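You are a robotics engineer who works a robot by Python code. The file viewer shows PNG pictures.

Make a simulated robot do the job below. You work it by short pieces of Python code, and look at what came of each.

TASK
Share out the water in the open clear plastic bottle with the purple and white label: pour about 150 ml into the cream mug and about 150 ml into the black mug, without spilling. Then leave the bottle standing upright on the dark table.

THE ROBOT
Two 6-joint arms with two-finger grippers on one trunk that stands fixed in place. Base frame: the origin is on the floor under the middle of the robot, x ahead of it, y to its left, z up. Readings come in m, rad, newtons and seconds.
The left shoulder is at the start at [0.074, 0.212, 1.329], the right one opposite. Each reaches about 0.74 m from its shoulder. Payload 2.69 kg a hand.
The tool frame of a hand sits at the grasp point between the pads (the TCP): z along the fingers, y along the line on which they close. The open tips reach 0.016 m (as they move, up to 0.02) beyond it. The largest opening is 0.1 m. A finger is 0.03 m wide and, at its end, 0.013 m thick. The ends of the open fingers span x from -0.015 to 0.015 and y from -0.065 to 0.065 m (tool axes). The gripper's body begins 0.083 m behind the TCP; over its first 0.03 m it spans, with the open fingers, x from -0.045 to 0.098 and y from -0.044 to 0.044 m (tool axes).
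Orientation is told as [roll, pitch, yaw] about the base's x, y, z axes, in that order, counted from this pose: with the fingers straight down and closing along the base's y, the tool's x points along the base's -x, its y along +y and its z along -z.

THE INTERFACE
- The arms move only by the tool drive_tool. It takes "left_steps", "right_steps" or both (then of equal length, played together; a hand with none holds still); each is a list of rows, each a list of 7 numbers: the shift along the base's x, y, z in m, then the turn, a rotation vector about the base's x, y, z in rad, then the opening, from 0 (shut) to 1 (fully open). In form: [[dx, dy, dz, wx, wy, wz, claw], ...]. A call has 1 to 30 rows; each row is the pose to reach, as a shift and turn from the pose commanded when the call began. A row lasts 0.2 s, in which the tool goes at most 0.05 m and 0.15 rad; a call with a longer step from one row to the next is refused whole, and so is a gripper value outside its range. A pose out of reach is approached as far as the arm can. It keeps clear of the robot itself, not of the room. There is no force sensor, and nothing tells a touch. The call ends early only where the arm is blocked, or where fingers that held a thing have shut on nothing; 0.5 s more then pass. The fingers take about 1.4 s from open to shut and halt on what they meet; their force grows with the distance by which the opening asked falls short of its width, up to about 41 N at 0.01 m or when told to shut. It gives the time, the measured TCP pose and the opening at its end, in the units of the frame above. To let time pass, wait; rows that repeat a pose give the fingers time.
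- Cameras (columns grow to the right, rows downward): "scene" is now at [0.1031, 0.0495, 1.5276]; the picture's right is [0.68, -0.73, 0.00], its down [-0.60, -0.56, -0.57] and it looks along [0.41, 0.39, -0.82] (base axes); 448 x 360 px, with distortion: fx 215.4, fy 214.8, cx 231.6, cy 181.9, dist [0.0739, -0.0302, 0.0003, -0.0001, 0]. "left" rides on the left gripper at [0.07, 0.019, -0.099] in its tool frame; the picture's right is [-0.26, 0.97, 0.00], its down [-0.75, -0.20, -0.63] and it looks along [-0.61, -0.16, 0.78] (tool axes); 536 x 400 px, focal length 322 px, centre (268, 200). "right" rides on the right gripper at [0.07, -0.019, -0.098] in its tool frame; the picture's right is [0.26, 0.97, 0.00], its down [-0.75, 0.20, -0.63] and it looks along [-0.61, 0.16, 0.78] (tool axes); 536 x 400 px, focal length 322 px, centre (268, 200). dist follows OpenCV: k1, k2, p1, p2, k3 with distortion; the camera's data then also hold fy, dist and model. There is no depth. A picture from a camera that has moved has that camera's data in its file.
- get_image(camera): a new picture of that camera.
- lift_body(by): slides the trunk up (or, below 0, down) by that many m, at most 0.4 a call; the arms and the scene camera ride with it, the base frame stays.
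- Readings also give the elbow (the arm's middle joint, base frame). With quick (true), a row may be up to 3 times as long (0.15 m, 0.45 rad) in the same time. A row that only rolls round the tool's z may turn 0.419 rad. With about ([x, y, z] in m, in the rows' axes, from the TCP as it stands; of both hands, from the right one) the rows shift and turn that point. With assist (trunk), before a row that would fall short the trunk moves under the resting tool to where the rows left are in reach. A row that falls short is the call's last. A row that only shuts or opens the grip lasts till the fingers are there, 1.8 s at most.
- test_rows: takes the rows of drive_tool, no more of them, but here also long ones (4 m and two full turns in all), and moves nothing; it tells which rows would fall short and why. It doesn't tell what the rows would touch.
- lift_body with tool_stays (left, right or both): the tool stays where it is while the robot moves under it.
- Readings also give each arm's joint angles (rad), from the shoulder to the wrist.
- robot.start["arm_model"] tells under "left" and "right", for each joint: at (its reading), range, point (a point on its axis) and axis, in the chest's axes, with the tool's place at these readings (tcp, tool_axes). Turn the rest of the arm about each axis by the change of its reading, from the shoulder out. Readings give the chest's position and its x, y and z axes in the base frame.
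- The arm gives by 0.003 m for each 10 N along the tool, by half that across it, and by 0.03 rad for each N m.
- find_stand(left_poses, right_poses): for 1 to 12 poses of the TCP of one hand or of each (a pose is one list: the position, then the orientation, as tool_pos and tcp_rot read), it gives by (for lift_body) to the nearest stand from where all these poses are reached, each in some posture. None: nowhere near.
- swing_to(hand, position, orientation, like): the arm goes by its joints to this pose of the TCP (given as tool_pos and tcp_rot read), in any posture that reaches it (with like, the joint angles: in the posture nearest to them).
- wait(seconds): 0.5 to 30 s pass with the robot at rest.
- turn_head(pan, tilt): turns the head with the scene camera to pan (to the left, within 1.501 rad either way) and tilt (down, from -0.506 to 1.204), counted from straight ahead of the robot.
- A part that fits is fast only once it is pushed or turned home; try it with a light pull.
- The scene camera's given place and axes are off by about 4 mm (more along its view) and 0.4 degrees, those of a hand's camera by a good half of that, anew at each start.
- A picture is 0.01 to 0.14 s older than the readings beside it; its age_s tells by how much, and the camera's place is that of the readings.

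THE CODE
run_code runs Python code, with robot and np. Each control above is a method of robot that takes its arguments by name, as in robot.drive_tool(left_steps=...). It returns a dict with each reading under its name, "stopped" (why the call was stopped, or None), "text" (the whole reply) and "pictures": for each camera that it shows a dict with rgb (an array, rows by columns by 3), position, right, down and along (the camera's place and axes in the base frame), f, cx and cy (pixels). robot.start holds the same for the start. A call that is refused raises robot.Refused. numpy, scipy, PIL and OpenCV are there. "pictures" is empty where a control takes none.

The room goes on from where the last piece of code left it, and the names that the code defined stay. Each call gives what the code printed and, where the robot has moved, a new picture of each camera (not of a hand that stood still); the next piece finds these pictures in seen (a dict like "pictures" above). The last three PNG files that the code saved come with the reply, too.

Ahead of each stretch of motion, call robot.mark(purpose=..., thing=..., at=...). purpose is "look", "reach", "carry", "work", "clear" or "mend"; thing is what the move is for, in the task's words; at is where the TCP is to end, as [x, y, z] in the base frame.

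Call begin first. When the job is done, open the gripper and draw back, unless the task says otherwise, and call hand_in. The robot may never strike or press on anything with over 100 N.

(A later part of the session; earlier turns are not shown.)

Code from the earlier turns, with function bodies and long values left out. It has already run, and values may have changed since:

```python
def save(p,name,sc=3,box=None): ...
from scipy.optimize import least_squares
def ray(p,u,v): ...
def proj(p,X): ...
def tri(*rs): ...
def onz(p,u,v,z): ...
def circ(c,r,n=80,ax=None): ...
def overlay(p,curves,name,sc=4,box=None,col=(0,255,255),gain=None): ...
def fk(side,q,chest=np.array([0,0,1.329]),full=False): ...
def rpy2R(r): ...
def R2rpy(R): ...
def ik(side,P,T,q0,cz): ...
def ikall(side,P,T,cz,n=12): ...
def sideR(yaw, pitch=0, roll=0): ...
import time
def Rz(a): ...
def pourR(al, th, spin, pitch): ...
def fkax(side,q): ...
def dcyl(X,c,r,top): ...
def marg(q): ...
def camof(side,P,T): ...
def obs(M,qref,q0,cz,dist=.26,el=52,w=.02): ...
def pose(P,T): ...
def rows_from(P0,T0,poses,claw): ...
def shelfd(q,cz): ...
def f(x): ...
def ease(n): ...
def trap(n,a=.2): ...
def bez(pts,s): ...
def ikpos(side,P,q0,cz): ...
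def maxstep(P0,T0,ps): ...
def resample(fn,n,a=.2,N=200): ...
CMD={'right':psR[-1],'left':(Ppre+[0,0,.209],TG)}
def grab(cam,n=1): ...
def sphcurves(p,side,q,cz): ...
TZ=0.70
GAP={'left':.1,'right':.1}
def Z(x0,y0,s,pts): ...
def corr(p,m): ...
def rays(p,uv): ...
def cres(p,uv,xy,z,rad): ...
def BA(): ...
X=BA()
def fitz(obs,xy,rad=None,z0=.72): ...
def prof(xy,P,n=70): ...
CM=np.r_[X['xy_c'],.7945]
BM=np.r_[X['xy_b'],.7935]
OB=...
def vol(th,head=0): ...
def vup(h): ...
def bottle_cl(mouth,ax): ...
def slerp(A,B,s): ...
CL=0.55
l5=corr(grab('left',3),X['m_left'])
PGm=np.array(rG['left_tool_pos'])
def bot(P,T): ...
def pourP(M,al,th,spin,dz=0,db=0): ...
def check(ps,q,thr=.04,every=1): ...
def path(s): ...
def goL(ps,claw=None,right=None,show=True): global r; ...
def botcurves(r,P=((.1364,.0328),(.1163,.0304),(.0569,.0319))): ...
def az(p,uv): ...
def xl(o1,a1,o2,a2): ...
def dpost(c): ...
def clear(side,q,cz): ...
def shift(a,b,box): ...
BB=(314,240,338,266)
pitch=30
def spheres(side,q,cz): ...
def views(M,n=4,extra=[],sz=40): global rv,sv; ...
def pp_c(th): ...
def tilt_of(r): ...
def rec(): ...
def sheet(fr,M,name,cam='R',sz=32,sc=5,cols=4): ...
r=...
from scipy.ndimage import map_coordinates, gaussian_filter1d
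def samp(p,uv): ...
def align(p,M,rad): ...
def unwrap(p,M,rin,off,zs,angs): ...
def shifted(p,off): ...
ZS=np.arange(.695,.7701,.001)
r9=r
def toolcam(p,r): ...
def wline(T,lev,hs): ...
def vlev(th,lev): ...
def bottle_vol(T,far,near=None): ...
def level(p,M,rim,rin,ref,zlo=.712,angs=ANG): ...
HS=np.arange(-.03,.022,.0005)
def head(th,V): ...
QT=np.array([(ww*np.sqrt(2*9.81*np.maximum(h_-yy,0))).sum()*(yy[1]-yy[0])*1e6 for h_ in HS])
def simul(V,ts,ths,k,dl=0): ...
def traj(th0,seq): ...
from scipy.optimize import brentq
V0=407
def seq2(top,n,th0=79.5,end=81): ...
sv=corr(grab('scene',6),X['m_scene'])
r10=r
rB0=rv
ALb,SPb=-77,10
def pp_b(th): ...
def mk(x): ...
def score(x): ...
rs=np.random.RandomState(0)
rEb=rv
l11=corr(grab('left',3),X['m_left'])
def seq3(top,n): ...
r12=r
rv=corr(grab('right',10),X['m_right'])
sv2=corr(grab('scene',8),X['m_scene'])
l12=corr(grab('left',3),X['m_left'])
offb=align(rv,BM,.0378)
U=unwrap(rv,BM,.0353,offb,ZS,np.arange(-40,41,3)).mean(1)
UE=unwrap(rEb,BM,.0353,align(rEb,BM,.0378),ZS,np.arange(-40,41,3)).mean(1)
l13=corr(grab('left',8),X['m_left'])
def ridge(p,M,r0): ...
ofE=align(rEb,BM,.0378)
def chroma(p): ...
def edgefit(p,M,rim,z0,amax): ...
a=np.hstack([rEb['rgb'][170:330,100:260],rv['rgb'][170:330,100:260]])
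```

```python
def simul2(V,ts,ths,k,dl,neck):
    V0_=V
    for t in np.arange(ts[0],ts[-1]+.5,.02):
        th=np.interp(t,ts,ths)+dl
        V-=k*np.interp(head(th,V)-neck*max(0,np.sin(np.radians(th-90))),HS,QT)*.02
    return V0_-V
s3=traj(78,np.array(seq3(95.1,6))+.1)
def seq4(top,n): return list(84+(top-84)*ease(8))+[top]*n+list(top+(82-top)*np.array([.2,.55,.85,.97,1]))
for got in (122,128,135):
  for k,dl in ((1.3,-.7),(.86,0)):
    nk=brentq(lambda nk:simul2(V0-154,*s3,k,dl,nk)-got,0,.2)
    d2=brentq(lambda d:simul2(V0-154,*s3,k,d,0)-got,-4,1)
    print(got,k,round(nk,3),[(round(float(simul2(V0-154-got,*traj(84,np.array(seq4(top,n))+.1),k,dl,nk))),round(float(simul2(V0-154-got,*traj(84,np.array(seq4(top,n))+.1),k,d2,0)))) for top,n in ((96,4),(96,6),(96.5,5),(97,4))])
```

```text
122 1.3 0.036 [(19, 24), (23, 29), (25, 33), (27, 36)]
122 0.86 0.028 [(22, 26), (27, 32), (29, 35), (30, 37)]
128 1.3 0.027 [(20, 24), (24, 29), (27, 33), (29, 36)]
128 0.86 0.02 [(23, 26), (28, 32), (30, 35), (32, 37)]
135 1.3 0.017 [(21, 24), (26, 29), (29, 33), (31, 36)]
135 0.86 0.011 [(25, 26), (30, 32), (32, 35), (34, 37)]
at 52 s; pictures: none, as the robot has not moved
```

```python
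rv_prev=rv
goL([pp_b(t) for t in seq4(96,5)])
grab('right',20);rv=corr(grab('right',10),X['m_right']);sv2=corr(grab('scene',8),X['m_scene'])
for M,rim,z0,am,rad in ((BM,.0368,.747,(55,80),.034),(CM,.0378,.748,(60,60),.035)):
    ob=[edgefit(rv,M,rim,z0,am[0]),edgefit(sv2,M,rim,z0,am[1])]
    print(fitz(ob,M[:2])[0],[fitz([o],M[:2],rad)[0] for o in ob])
print('prev',fitz([edgefit(rv_prev,BM,.0368,.74,55)],BM[:2],.034)[0])
overlay(shifted(rv,align(rv,BM,.0368)),prof(BM[:2],[(.7926,.0368),(.7475,.034)],50),'a.png',13,(130,145,210,228))
l14=corr(grab('left',3),X['m_left']);save(l14,'c.png',3.5,(130,0,400,300));r14=r;print(shift(l12,l14,BB))
```

```text
t 55.8 stopped None err [-0.0009 -0.0001  0.0001] [0.0045 0.0019 0.0002] gap 0.0585 tilt 82.43 mouth [0.2181 0.3352 0.8395] [-0.796, 0.356, 0.0, 1.517, -1.977, -0.675, -1.998]
[0.7511 0.0329] [array([0.7499]), array([0.7459])]
[0.7483 0.034 ] [array([0.7473]), array([0.7438])]
prev [0.7408]
(array([0., 0.]), 0.99)
at 57 s; pictures: scene, left, a.png, c.png
```

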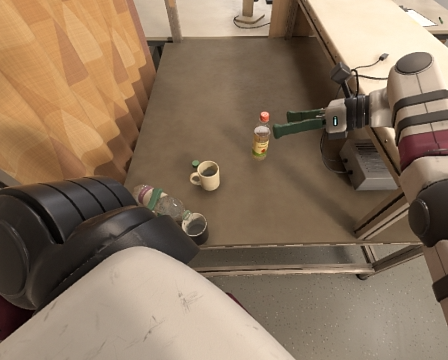

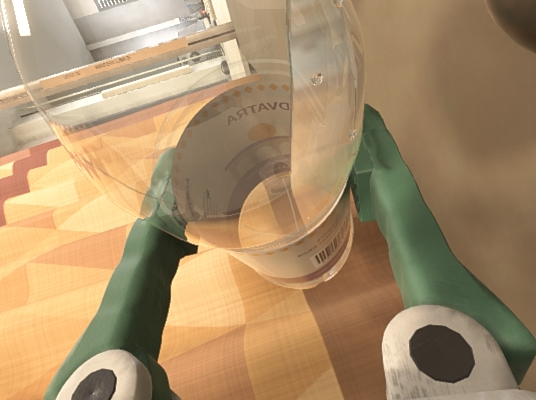

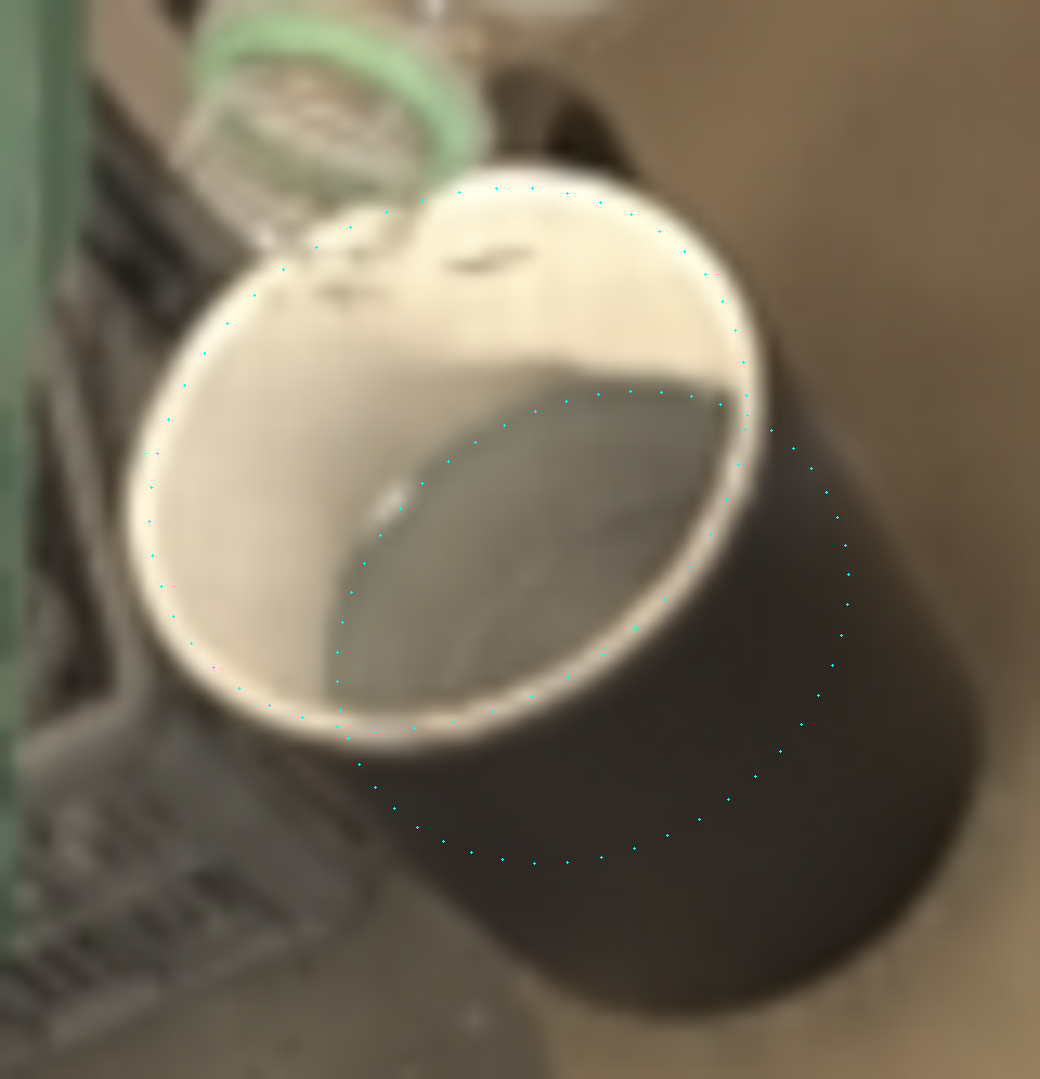

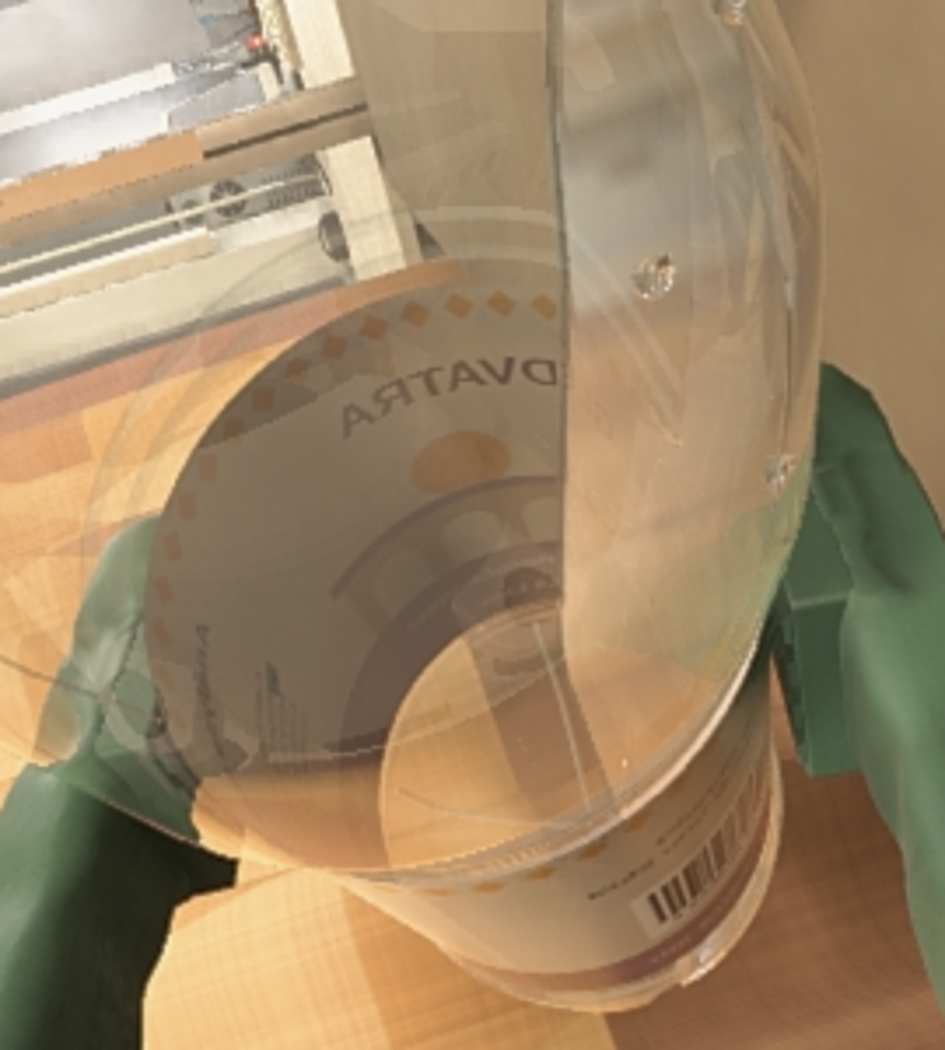

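```python
print(bottle_vol(rpy2R(r14['left_tcp_rot']),Z(130,0,3.5,[(565,400),(561,500),(561,600)])))
CZ=r['chest position'][2];ZG=PGm[2];out=[]
for x in np.arange(.28,.53,.04):
  for y in np.r_[np.arange(.24,.35,.04),np.arange(.54,.70,.04)]:
    c=np.array([x,y,TZ+.01]);do=min(min(dcyl(c,*v) for v in OB.values()),np.linalg.norm(c[:2]-X['xy_cap'])-.015)-.033
    de=min((x+y-.497)*.707,(.53-(y-x))*.707)
    if do<.045 or de<.11: continue
    for yaw in (range(25,80,10) if y>.5 else range(-35,30,10)):
        T=sideR(yaw,pitch);P=np.array([x,y,ZG]);q=np.array([-.2,.5,0,1.3,-1.2,-.6,-1.5]);qs=[];cl={};ok=True
        for PP in (P,P-T[:,2]*.075+[0,0,.01]):
            q,e=ik('left',PP,T,q,CZ);qs.append(q)
            if e>1e-3 or q[5]>-.25 or marg(q)<.25: ok=False;break
            for k,v in clear('left',q,CZ).items():
                if v[0]<cl.get(k,(.07,))[0]: cl[k]=v
        if ok: out.append((min([v[0] for v in cl.values()]+[.07]),round(x,2),round(y,2),yaw,round(do,3),round(de,2),qs[0].round(2),qs[1].round(2),cl))
for o in sorted(out,key=lambda o:-o[0])[:40]: print(*o)
```

```text
(np.float64(82.43), [array([ 1. , 95.5])])
0.044 0.36 0.66 75 0.067 0.16 [ 0.11  0.58  0.    0.77 -0.68 -0.73 -1.3 ] [-0.09  0.53  0.    1.38 -0.56 -1.11 -1.53] {'cream': (0.045, 'corner'), 'chandle': (0.044, 'corner'), 'post': (0.069, 'upper')}
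0.041 0.28 0.62 75 0.105 0.13 [-0.23  0.54  0.    1.24 -0.66 -0.9  -1.32] [-0.37  0.45  0.    1.68 -0.65 -1.17 -1.5 ] {'chandle': (0.048, 'corner'), 'black': (0.048, 'fore'), 'bhandle': (0.043, 'fore'), 'post': (0.041, 'upper')}
0.041 0.4 0.66 65 0.05 0.19 [ 0.18  0.6   0.    0.61 -0.81 -0.5  -1.27] [-0.08  0.56  0.    1.33 -0.54 -0.93 -1.61] {'cream': (0.041, 'corner'), 'chandle': (0.041, 'fore'), 'post': (0.065, 'upper')}
0.04 0.32 0.66 75 0.093 0.13 [-0.04  0.6   0.    0.95 -0.64 -0.77 -1.31] [-0.23  0.55  0.    1.5  -0.55 -1.12 -1.5 ] {'cream': (0.066, 'corner'), 'chandle': (0.047, 'corner'), 'post': (0.04, 'upper')}
0.034 0.36 0.66 65 0.067 0.16 [ 0.02  0.61  0.    0.83 -0.72 -0.56 -1.32] [-0.22  0.58  0.    1.45 -0.53 -0.93 -1.56] {'cream': (0.056, 'corner'), 'chandle': (0.044, 'corner'), 'post': (0.034, 'upper')}
0.033 0.32 0.58 55 0.053 0.19 [-0.29  0.52  0.    1.3  -0.77 -0.62 -1.41] [-0.49  0.45  0.    1.75 -0.68 -0.84 -1.63] {'cream': (0.054, 'fing'), 'chandle': (0.033, 'fing'), 'black': (0.043, 'fore'), 'bhandle': (0.036, 'fore'), 'post': (0.038, 'upper')}
0.033 0.32 0.62 65 0.07 0.16 [-0.18  0.56  0.    1.16 -0.69 -0.72 -1.37] [-0.37  0.49  0.    1.65 -0.62 -0.99 -1.56] {'cream': (0.06, 'corner'), 'chandle': (0.033, 'corner'), 'black': (0.058, 'fore'), 'bhandle': (0.052, 'fore'), 'post': (0.042, 'upper')}
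0.032 0.28 0.58 65 0.07 0.16 [-0.34  0.49  0.    1.38 -0.75 -0.8  -1.37] [-0.5   0.37  0.    1.8  -0.74 -1.   -1.57] {'chandle': (0.049, 'fing'), 'black': (0.035, 'fore'), 'bhandle': (0.032, 'fore'), 'post': (0.044, 'upper')}
0.031 0.4 0.66 55 0.05 0.19 [ 0.11  0.65  0.    0.63 -0.95 -0.31 -1.17] [-0.2   0.63  0.    1.38 -0.5  -0.73 -1.64] {'cream': (0.052, 'corner'), 'chandle': (0.048, 'corner'), 'post': (0.031, 'upper')}
0.031 0.4 0.66 75 0.05 0.19 [ 0.3   0.56  0.    0.48 -0.8  -0.64 -1.21] [ 0.05  0.51  0.    1.23 -0.58 -1.09 -1.55] {'cream': (0.031, 'fore'), 'chandle': (0.034, 'fore')}
0.026 0.32 0.58 65 0.053 0.19 [-0.22  0.47  0.    1.3  -0.73 -0.82 -1.42] [-0.37  0.36  0.    1.73 -0.72 -1.04 -1.63] {'cream': (0.044, 'corner'), 'chandle': (0.026, 'corner'), 'black': (0.029, 'fore'), 'bhandle': (0.036, 'fore'), 'post': (0.057, 'upper')}
0.025 0.32 0.62 75 0.07 0.16 [-0.1   0.52  0.    1.12 -0.66 -0.9  -1.35] [-0.24  0.44  0.    1.59 -0.64 -1.19 -1.54] {'cream': (0.046, 'corner'), 'chandle': (0.025, 'corner'), 'black': (0.051, 'fore'), 'bhandle': (0.055, 'fore'), 'post': (0.063, 'upper')}
0.024 0.28 0.58 75 0.07 0.16 [-0.26  0.45  0.    1.36 -0.72 -0.99 -1.36] [-0.37  0.31  0.    1.75 -0.76 -1.21 -1.57] {'cream': (0.064, 'corner'), 'chandle': (0.042, 'corner'), 'black': (0.024, 'fore'), 'bhandle': (0.033, 'fore'), 'post': (0.059, 'upper')}
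0.024 0.28 0.62 65 0.105 0.13 [-0.31  0.58  0.    1.25 -0.71 -0.71 -1.3 ] [-0.5   0.51  0.    1.71 -0.65 -0.96 -1.49] {'chandle': (0.063, 'corner'), 'black': (0.065, 'fore'), 'bhandle': (0.048, 'fore'), 'post': (0.024, 'upper')}
0.023 0.28 0.58 55 0.07 0.16 [-0.42  0.54  0.    1.36 -0.82 -0.6  -1.31] [-0.62  0.46  0.    1.79 -0.74 -0.79 -1.52] {'chandle': (0.051, 'fing'), 'black': (0.061, 'fore'), 'bhandle': (0.044, 'fore'), 'post': (0.023, 'fore')}
0.021 0.32 0.62 55 0.07 0.16 [-0.25  0.61  0.    1.15 -0.77 -0.51 -1.32] [-0.48  0.58  0.    1.65 -0.62 -0.77 -1.53] {'chandle': (0.047, 'corner'), 'bhandle': (0.06, 'fore'), 'post': (0.021, 'fore')}
0.018 0.32 0.58 45 0.053 0.19 [-0.35  0.59  0.    1.26 -0.89 -0.4  -1.3 ] [-0.59  0.56  0.    1.72 -0.71 -0.61 -1.54] {'cream': (0.057, 'fing'), 'chandle': (0.034, 'fing'), 'bhandle': (0.053, 'fore'), 'post': (0.018, 'upper')}
0.018 0.32 0.58 75 0.053 0.19 [-0.13  0.44  0.    1.25 -0.72 -1.   -1.39] [-0.24  0.31  0.    1.66 -0.75 -1.23 -1.59] {'cream': (0.028, 'corner'), 'chandle': (0.018, 'corner'), 'black': (0.028, 'fore'), 'bhandle': (0.047, 'fore')}
0.015 0.32 0.66 65 0.093 0.13 [-0.13  0.63  0.    0.98 -0.69 -0.59 -1.3 ] [-0.36  0.61  0.    1.54 -0.55 -0.92 -1.5 ] {'chandle': (0.058, 'corner'), 'post': (0.015, 'upper')}
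0.008 0.52 0.54 45 0.051 0.36 [ 0.33  0.44  0.    0.62 -0.99 -0.39 -1.4 ] [ 0.06  0.36  0.    1.34 -0.61 -0.77 -1.92] {'cream': (0.008, 'corner'), 'chandle': (0.051, 'corner')}
0.006 0.36 0.66 55 0.067 0.16 [-0.05  0.67  0.    0.82 -0.85 -0.35 -1.22] [-0.33  0.66  0.    1.47 -0.52 -0.71 -1.55] {'chandle': (0.053, 'corner'), 'post': (0.006, 'upper')}
0.006 0.52 0.54 55 0.051 0.36 [ 0.42  0.4   0.    0.51 -1.01 -0.55 -1.31] [ 0.16  0.29  0.    1.24 -0.74 -0.92 -1.78] {'cream': (0.006, 'corner'), 'chandle': (0.064, 'corner')}
0.004 0.28 0.62 55 0.105 0.13 [-0.38  0.64  0.    1.21 -0.84 -0.49 -1.2 ] [-0.61  0.6   0.    1.69 -0.69 -0.73 -1.4 ] {'wall': (0.062, 'fore'), 'post': (0.004, 'fore')}
-0.006 0.32 0.66 55 0.093 0.13 [-0.19  0.69  0.    0.94 -0.86 -0.36 -1.15] [-0.47  0.68  0.    1.53 -0.58 -0.68 -1.44] {'post': (-0.006, 'fore'), 'wall': (0.058, 'fore')}
-0.009 0.28 0.58 45 0.07 0.16 [-0.47  0.63  0.    1.29 -1.04 -0.37 -1.09] [-0.72  0.59  0.    1.72 -0.85 -0.55 -1.34] {'chandle': (0.053, 'fing'), 'wall': (0.06, 'fore'), 'post': (-0.009, 'fore')}
-0.016 0.32 0.62 45 0.07 0.16 [-0.3   0.69  0.    1.06 -1.07 -0.27 -1.01] [-0.58  0.68  0.    1.59 -0.71 -0.52 -1.39] {'chandle': (0.063, 'corner'), 'wall': (0.054, 'fore'), 'post': (-0.016, 'fore')}
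-0.031 0.28 0.62 45 0.105 0.13 [-0.43  0.74  0.    1.11 -1.27 -0.26 -0.74] [-0.71  0.72  0.    1.59 -0.89 -0.48 -1.14] {'wall': (0.027, 'fore'), 'post': (-0.031, 'fore')}
at 57 s; pictures: none, as the robot has not moved
```

```python
PS=np.array([.34,.65,ZG]);YS=73;TS=sideR(YS,pitch);P0,T0=CMD['left'];Pe=PS+[0,0,.015]
def mk2(x):
    def path(s):
        P=bez([P0,P0+[0.0,0,.04]+x[0:3],(P0+Pe)/2+[0,0,.06]+x[3:6],Pe+[0,0,.04]+x[6:9],Pe],s)
        th=bez([82,82*2/3+x[9],82/3+x[10],0],s);yaw=bez([3,3+70/3+x[11],3+140/3+x[12],YS],s)
        return P,pourR(yaw-90+SPb,th,SPb,pitch)[0]
    return path
def score2(x):
    q=np.array(r['left_joint angles']);c=0;path=mk2(x)
    for s in np.linspace(0,1,11)[1:-1]:
        P,T=path(s);q,e=ik('left',P,T,q,CZ);cl=clear('left',q,CZ);bc=bottle_cl(*bot(P,T));bc.pop('table')
        c+=sum(max(0,(.048 if k=='post' else .035)-v[0])**2 for k,v in cl.items())+sum(max(0,.035-v)**2 for v in bc.values())+e*.1+(max(0,q[5]+.4)*.05)**2+(max(0,.25-marg(q))*.1)**2
    return c+.005*(x[:9]**2).sum()+3e-8*(x[9:]**2).sum()
x=np.zeros(13);best=(score2(x),x);print(best[0]);t0=time.time()
while time.time()-t0<40:
    x=best[1]+rs.randn(13)*np.array([.01]*9+[4]*4)*(rs.rand(13)<.35);v=score2(x)
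    if v<best[0]: best=(v,x)
print(best);xS=best[1]
psS=resample(mk2(xS),22,.3);q=check(psS,r['left_joint angles'],.05);print(maxstep(P0,T0,psS))
dn=[(Pe+(PS-Pe)*s,TS) for s in ease(4)]
print(robot.test_rows(left_steps=rows_from(P0,T0,psS+dn,CL))['text'])
```

```text
0.0019980031428238876
(np.float64(2.442913130411268e-05), array([-0.0102,  0.017 ,  0.009 ,  0.027 , -0.021 ,  0.0053,  0.0322, -0.0215, -0.0206,  4.4474,  7.7304, -1.7212,  8.162 ]))
0 [0.193 0.452 0.824] tilt 82 [-0.79  0.36  1.52 -1.96 -0.67 -2.01] e0.000 {'black': (0.02, 'cam'), 'bhandle': (0.024, 'fing')} {'black': 0.022, 'bhandle': 0.018}
1 [0.193 0.454 0.827] tilt 81 [-0.8   0.35  1.55 -1.91 -0.66 -2.03] e0.000 {'black': (0.024, 'cam'), 'bhandle': (0.025, 'fing')} {'black': 0.027, 'bhandle': 0.023}
2 [0.193 0.456 0.832] tilt 79 [-0.81  0.35  1.58 -1.83 -0.65 -2.08] e0.000 {'black': (0.032, 'cam'), 'bhandle': (0.028, 'fing')} {'black': 0.033, 'bhandle': 0.03}
3 [0.195 0.46  0.838] tilt 76 [-0.81  0.34  1.63 -1.72 -0.65 -2.16] e0.000 {'black': (0.043, 'cam'), 'bhandle': (0.032, 'fing')} {'black': 0.042, 'bhandle': 0.041}
4 [0.2   0.466 0.845] tilt 73 [-0.79  0.32  1.69 -1.56 -0.65 -2.27] e0.000 {'bhandle': (0.038, 'fing')} {}
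5 [0.208 0.475 0.852] tilt 69 [-0.76  0.31  1.74 -1.38 -0.68 -2.4 ] e0.000 {'bhandle': (0.045, 'fing')} {}
6 [0.221 0.487 0.857] tilt 64 [-0.7   0.3   1.79 -1.18 -0.75 -2.52] e0.000 {} {}
7 [0.237 0.5   0.86 ] tilt 59 [-0.62  0.32  1.81 -1.01 -0.85 -2.58] e0.000 {} {}
8 [0.253 0.515 0.861] tilt 54 [-0.54  0.36  1.81 -0.88 -0.94 -2.58] e0.000 {} {}
9 [0.27  0.531 0.86 ] tilt 49 [-0.46  0.4   1.77 -0.78 -1.02 -2.53] e0.000 {} {}
10 [0.287 0.547 0.858] tilt 44 [-0.37  0.44  1.72 -0.7  -1.08 -2.45] e0.000 {} {}
11 [0.303 0.563 0.854] tilt 39 [-0.3   0.48  1.64 -0.63 -1.1  -2.35] e0.000 {'post': (0.047, 'upper')} {}
12 [0.317 0.58  0.848] tilt 34 [-0.23  0.51  1.54 -0.58 -1.1  -2.24] e0.000 {'post': (0.047, 'upper')} {}
13 [0.329 0.596 0.842] tilt 28 [-0.16  0.54  1.44 -0.54 -1.08 -2.12] e0.000 {} {'table': 0.046}
14 [0.338 0.611 0.835] tilt 23 [-0.11  0.56  1.34 -0.52 -1.04 -1.99] e0.000 {} {'table': 0.037}
15 [0.344 0.624 0.828] tilt 17 [-0.07  0.57  1.24 -0.51 -0.99 -1.85] e0.000 {'chandle': (0.048, 'corner')} {'table': 0.029}
16 [0.346 0.634 0.822] tilt 12 [-0.04  0.58  1.16 -0.52 -0.94 -1.72] e0.000 {'chandle': (0.048, 'corner')} {'table': 0.023}
17 [0.346 0.641 0.818] tilt 8 [-0.03  0.59  1.1  -0.54 -0.89 -1.61] e0.000 {} {'table': 0.019}
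18 [0.344 0.646 0.815] tilt 5 [-0.03  0.59  1.07 -0.56 -0.86 -1.52] e0.000 {} {'table': 0.017}
19 [0.342 0.648 0.813] tilt 2 [-0.03  0.59  1.05 -0.58 -0.84 -1.45] e0.000 {} {'table': 0.016}
20 [0.341 0.65  0.812] tilt 1 [-0.03  0.6   1.04 -0.59 -0.82 -1.41] e0.000 {} {'table': 0.015}
21 [0.34  0.65  0.811] tilt 0 [-0.04  0.6   1.04 -0.59 -0.82 -1.4 ] e0.000 {} {'table': 0.015}
(np.float64(0.023562891677247077), 0.12302029085531153)
every row is in reach
at 57 s; pictures: scene
```

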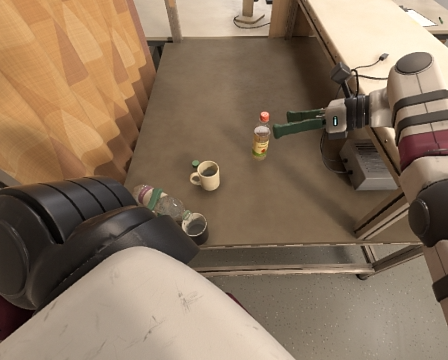

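```python
robot.mark(purpose='carry',thing='the bottle, to stand upright on the dark table',at=[float(x) for x in PS])
goL(psS)
if r['stopped']: CMD['left']=(np.array(r['left_tool_pos']),rpy2R(r['left_tcp_rot']))
grab('left',10);l15=corr(grab('left',3),X['m_left']);rv=corr(grab('right',4),X['m_right']);sv=corr(grab('scene',4),X['m_scene']);print(shift(l5,l15,BB),r['chest position'])
BP2=((.2195,.013),(.1163,.0304),(.0569,.0319),(.0377,.0319))
overlay(shifted(rv,align(rv,CM,.0378)),botcurves(r,BP2),'a.png',7,(220,0,360,150));overlay(shifted(sv,align(sv,CM,.0378)),botcurves(r,BP2),'b.png',11,(135,105,230,195));overlay(l15,botcurves(r,BP2[1:]),'c.png',2.5)
```

```text
t 61.5 stopped None err [-0.0015  0.      0.0004] [0.0045 0.0017 0.0037] gap 0.0585 tilt 0.40 mouth [0.3381 0.6483 0.9324] [-0.04, 0.593, 0.0, 1.044, -0.597, -0.829, -1.395]
(array([ 0.   , -1.125]), 0.78) [0.0003, 0.0002, 1.2289]
at 62 s; pictures: scene, left, a.png, b.png, c.png
```

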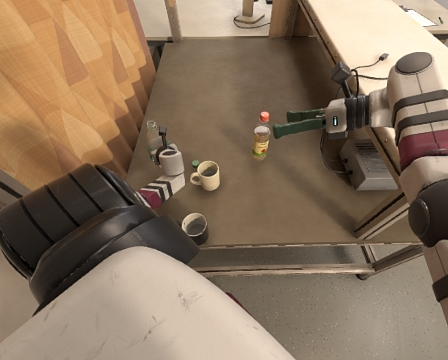

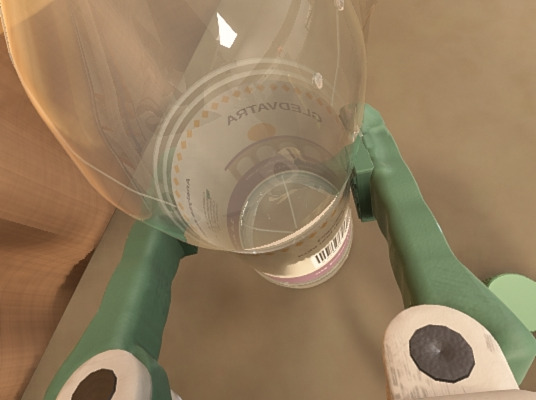

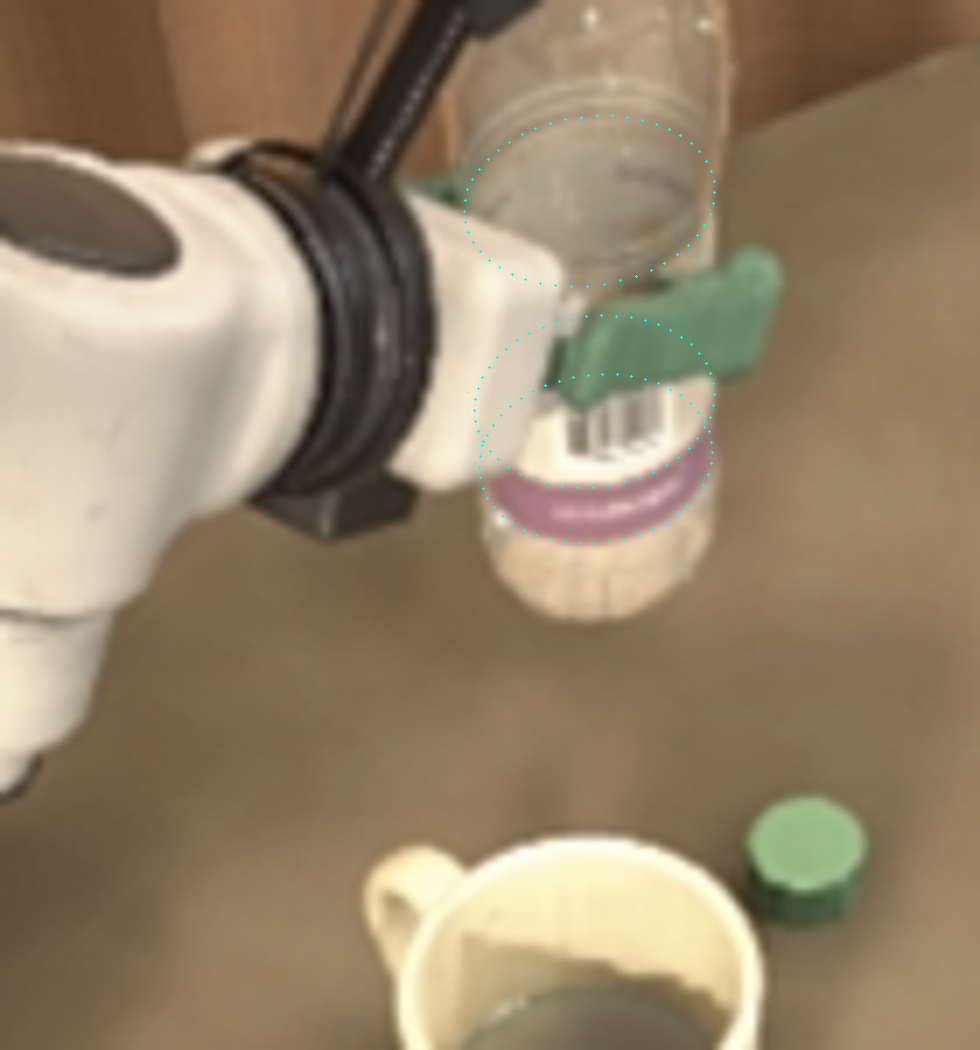

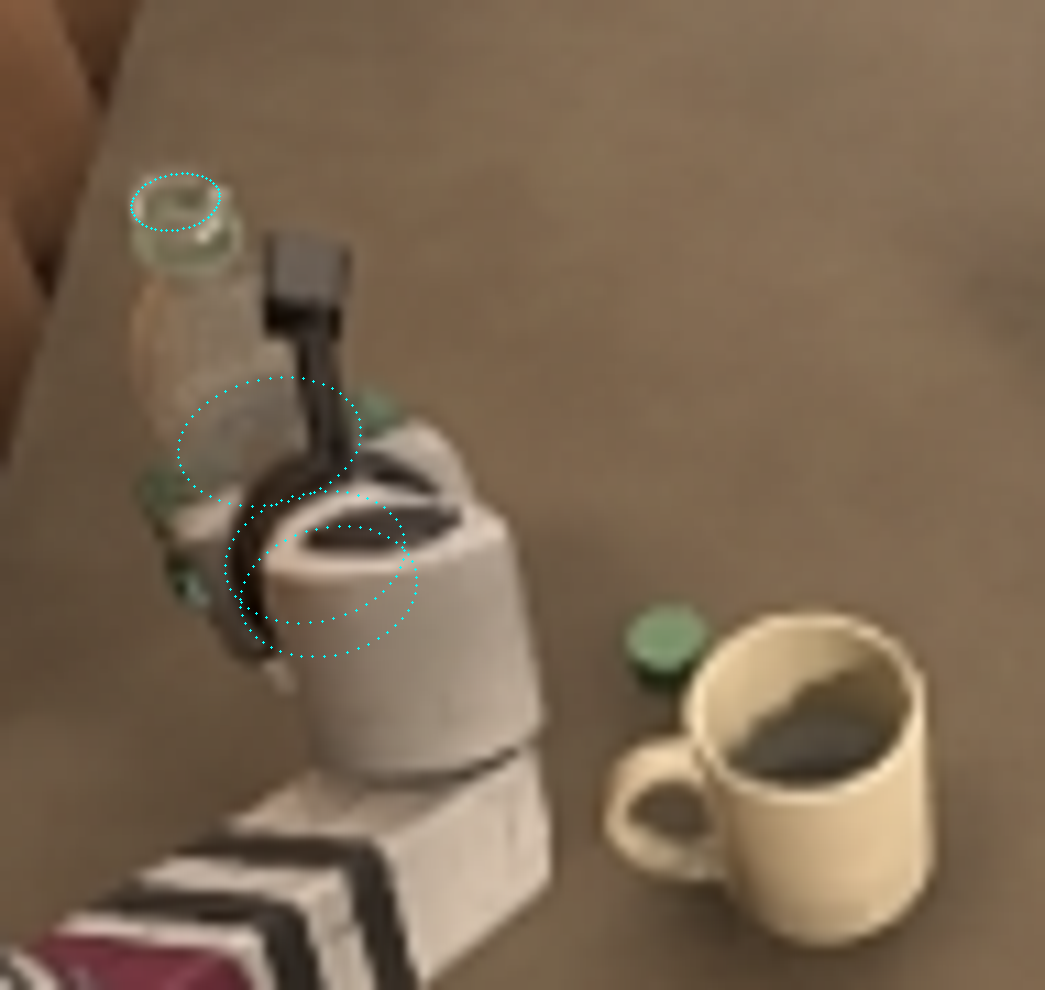

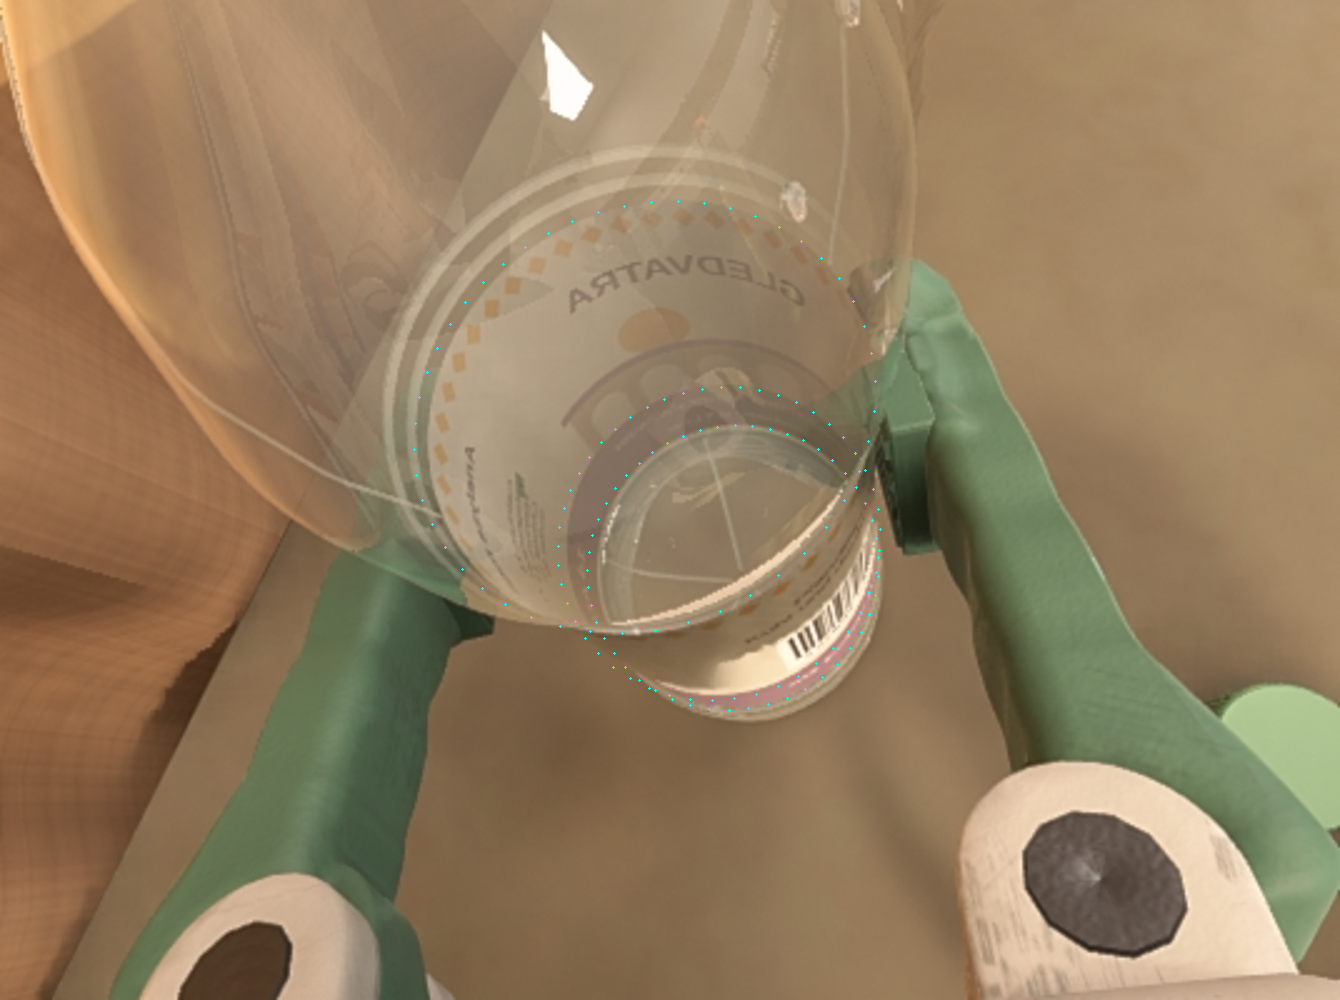

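```python
print(vup(.136)-vup(.036))
PS2=PS-[0,0,.0007]
goL([(Pe+(PS2-Pe)*s,TS) for s in ease(4)])
if not r['stopped']:
    GAP['left']=.1
    PB=PS2-TS[:,2]*.085+[0,0,.02]
    robot.mark(purpose='clear',thing='the bottle, standing on the dark table',at=[float(x) for x in PB])
    goL([(PS2,TS)],claw=1)
    psB=[(bez([PS2,PS2-TS[:,2]*.05,PB],s),TS) for s in ease(7)]
    check(psB,r['left_joint angles'],.06);print(robot.test_rows(left_steps=rows_from(PS2,TS,psB,1))['text'])
```

```text
304.72409586184654
t 63.0 stopped None err [-0.0015  0.0007  0.0009] [0.005  0.0032 0.0033] gap 0.0585 tilt 0.47 mouth [0.3383 0.649  0.9172] [-0.009, 0.576, 0.0, 0.934, -0.667, -0.768, -1.328]
t 64.2 stopped None err [-0.0013  0.0005  0.0005] [0.004  0.0035 0.0043] gap 0.0995 tilt 0.45 mouth [0.3385 0.6489 0.9168] [-0.007, 0.576, 0.0, 0.932, -0.667, -0.766, -1.326]
0 [0.339 0.645 0.798] tilt 0 [-0.02  0.57  0.98 -0.65 -0.79 -1.35] e0.000 {'cream': (0.049, 'corner'), 'chandle': (0.039, 'corner')} {'table': 0.002}
1 [0.335 0.634 0.806] tilt 0 [-0.06  0.56  1.09 -0.62 -0.85 -1.39] e0.000 {'cream': (0.05, 'corner'), 'chandle': (0.039, 'corner')} {'table': 0.01}
2 [0.331 0.619 0.817] tilt 0 [-0.11  0.55  1.23 -0.6  -0.94 -1.44] e0.000 {'cream': (0.051, 'corner'), 'chandle': (0.042, 'corner')} {'table': 0.021}
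3 [0.326 0.604 0.83 ] tilt 0 [-0.15  0.54  1.36 -0.58 -1.02 -1.49] e0.000 {'cream': (0.056, 'corner'), 'chandle': (0.052, 'corner'), 'post': (0.054, 'upper')} {'table': 0.034}
4 [0.322 0.592 0.844] tilt 0 [-0.19  0.53  1.47 -0.57 -1.09 -1.53] e0.000 {'post': (0.05, 'upper')} {'table': 0.047}
5 [0.319 0.583 0.854] tilt 0 [-0.21  0.52  1.55 -0.56 -1.15 -1.56] e0.000 {'post': (0.048, 'upper')} {'chandle': 0.056, 'table': 0.058}
6 [0.318 0.58  0.858] tilt 0 [-0.21  0.52  1.58 -0.55 -1.17 -1.57] e0.000 {'post': (0.047, 'upper')} {'chandle': 0.053}
every row is in reach
at 64 s; pictures: scene, left
```

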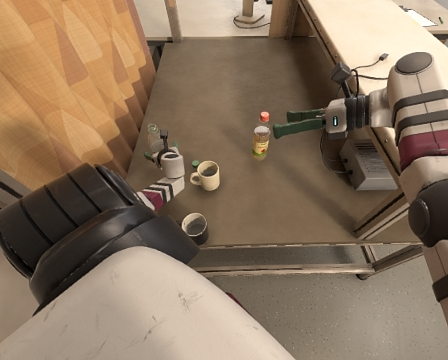

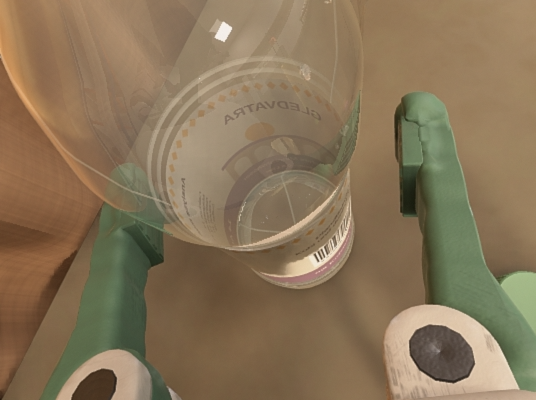

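```python
PB=PS2-TS[:,2]*.125+[0.006,0,.025]
psB=[(bez([PS2,PS2-TS[:,2]*.07,PB],s),TS) for s in ease(8)]
q=np.array(r['left_joint angles']);m=9
for P,T in psB:
    q,e=ik('left',P,T,q,CZ);cl=clear('left',q,CZ);m=min(m,min(v[0] for v in cl.values()))
t=robot.test_rows(left_steps=rows_from(PS2,TS,psB,1))['text'];print(m,cl,t)
if m>.03 and t.startswith('every'):
    robot.mark(purpose='clear',thing='the bottle, standing on the dark table',at=[float(x) for x in PB])
    goL(psB,claw=1)
    rv=corr(grab('right',8),X['m_right']);sv=corr(grab('scene',4),X['m_scene'])
    print(align(rv,CM,.0378),align(rv,BM,.0368),fitz([edgefit(rv,BM,.0368,.749,55)],BM[:2],.034)[0],fitz([edgefit(rv,CM,.0378,.748,55)],CM[:2],.035)[0])
    save(rv,'a.png',2.5);save(sv,'b.png',6,(120,90,300,260))
```

```text
0.038 {'cream': (0.081, 'fing'), 'chandle': (0.088, 'fing'), 'black': (0.106, 'fore'), 'bhandle': (0.12, 'fore'), 'yellow': (0.253, 'fing'), 'table': (0.165, 'fing'), 'wall': (0.126, 'upper'), 'post': (0.057, 'upper')} every row is in reach
t 66.1 stopped None err [-0.0013 -0.0014 -0.0004] [0.004  0.0035 0.0033] gap 0.0995 tilt 0.45 mouth [0.3128 0.5435 1.0034] [-0.241, 0.456, 0.0, 1.77, -0.593, -1.306, -1.669]
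[0.  0.8] [0.2 0.2] [0.7481] [0.7474]
at 66 s; pictures: scene, left, a.png, b.png
```

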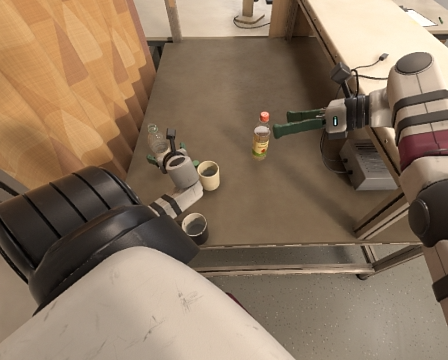

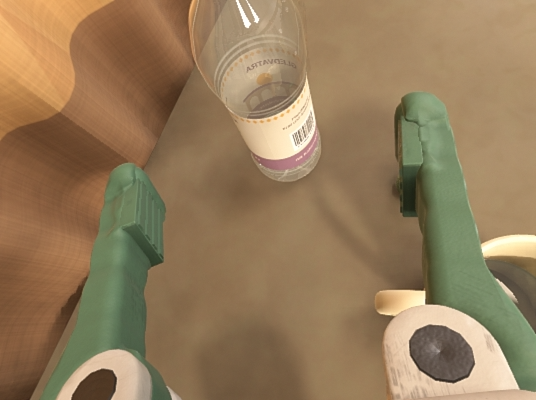

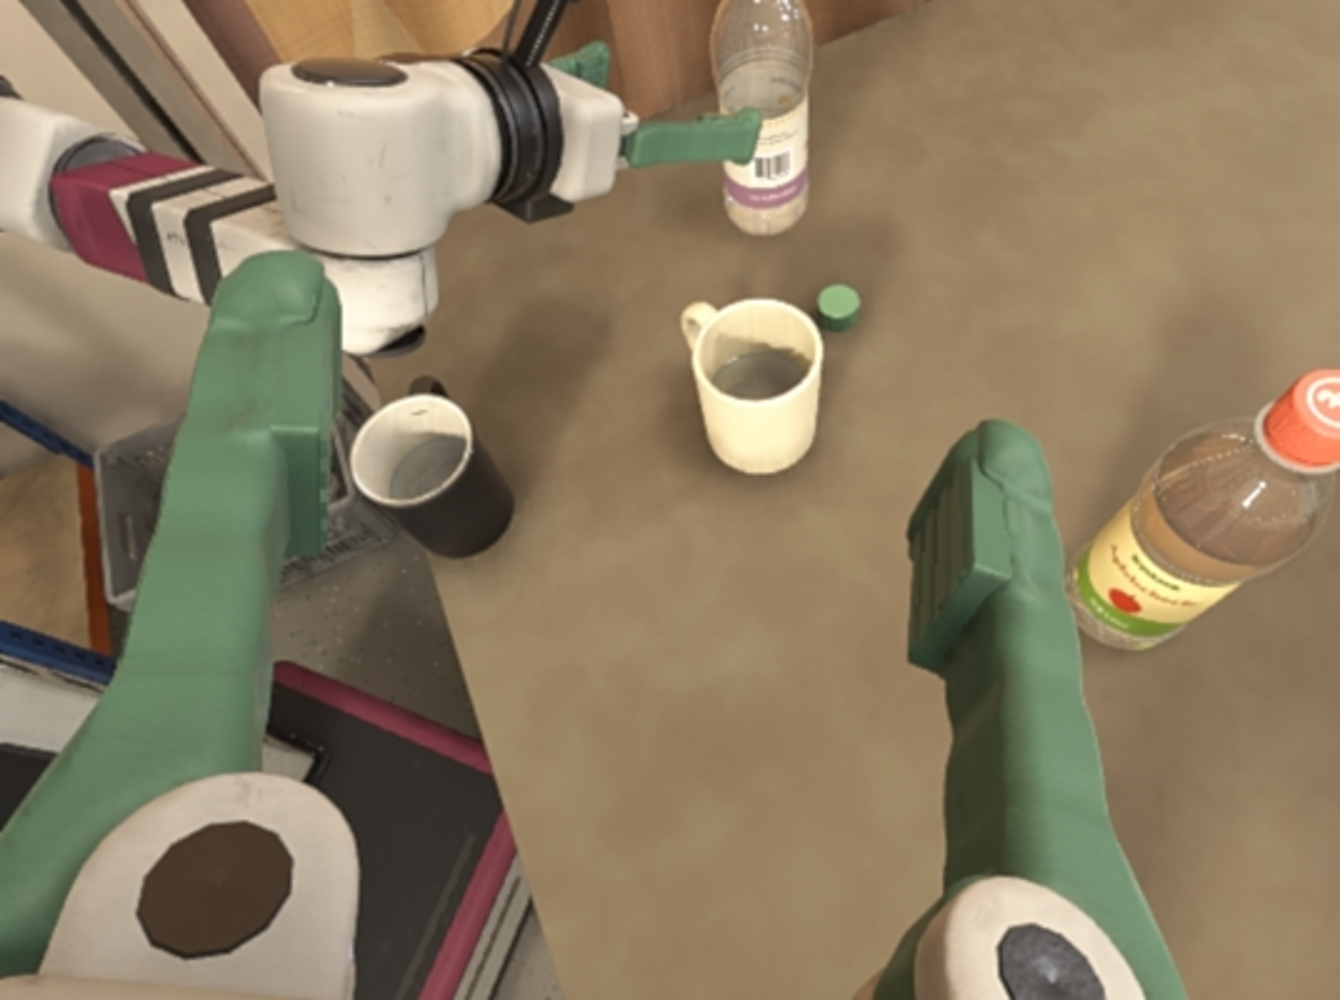

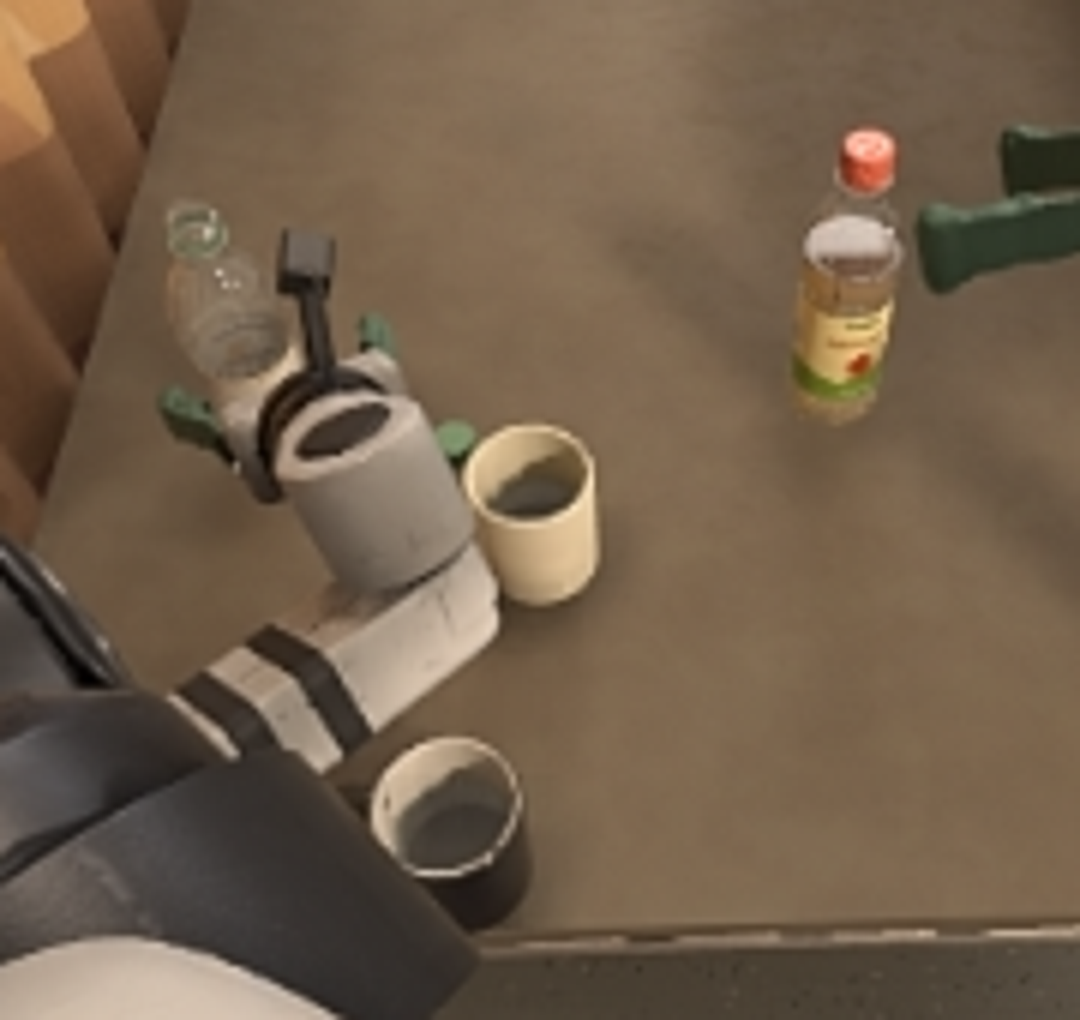

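Request:
hand_in()

```text
Handed in.
```

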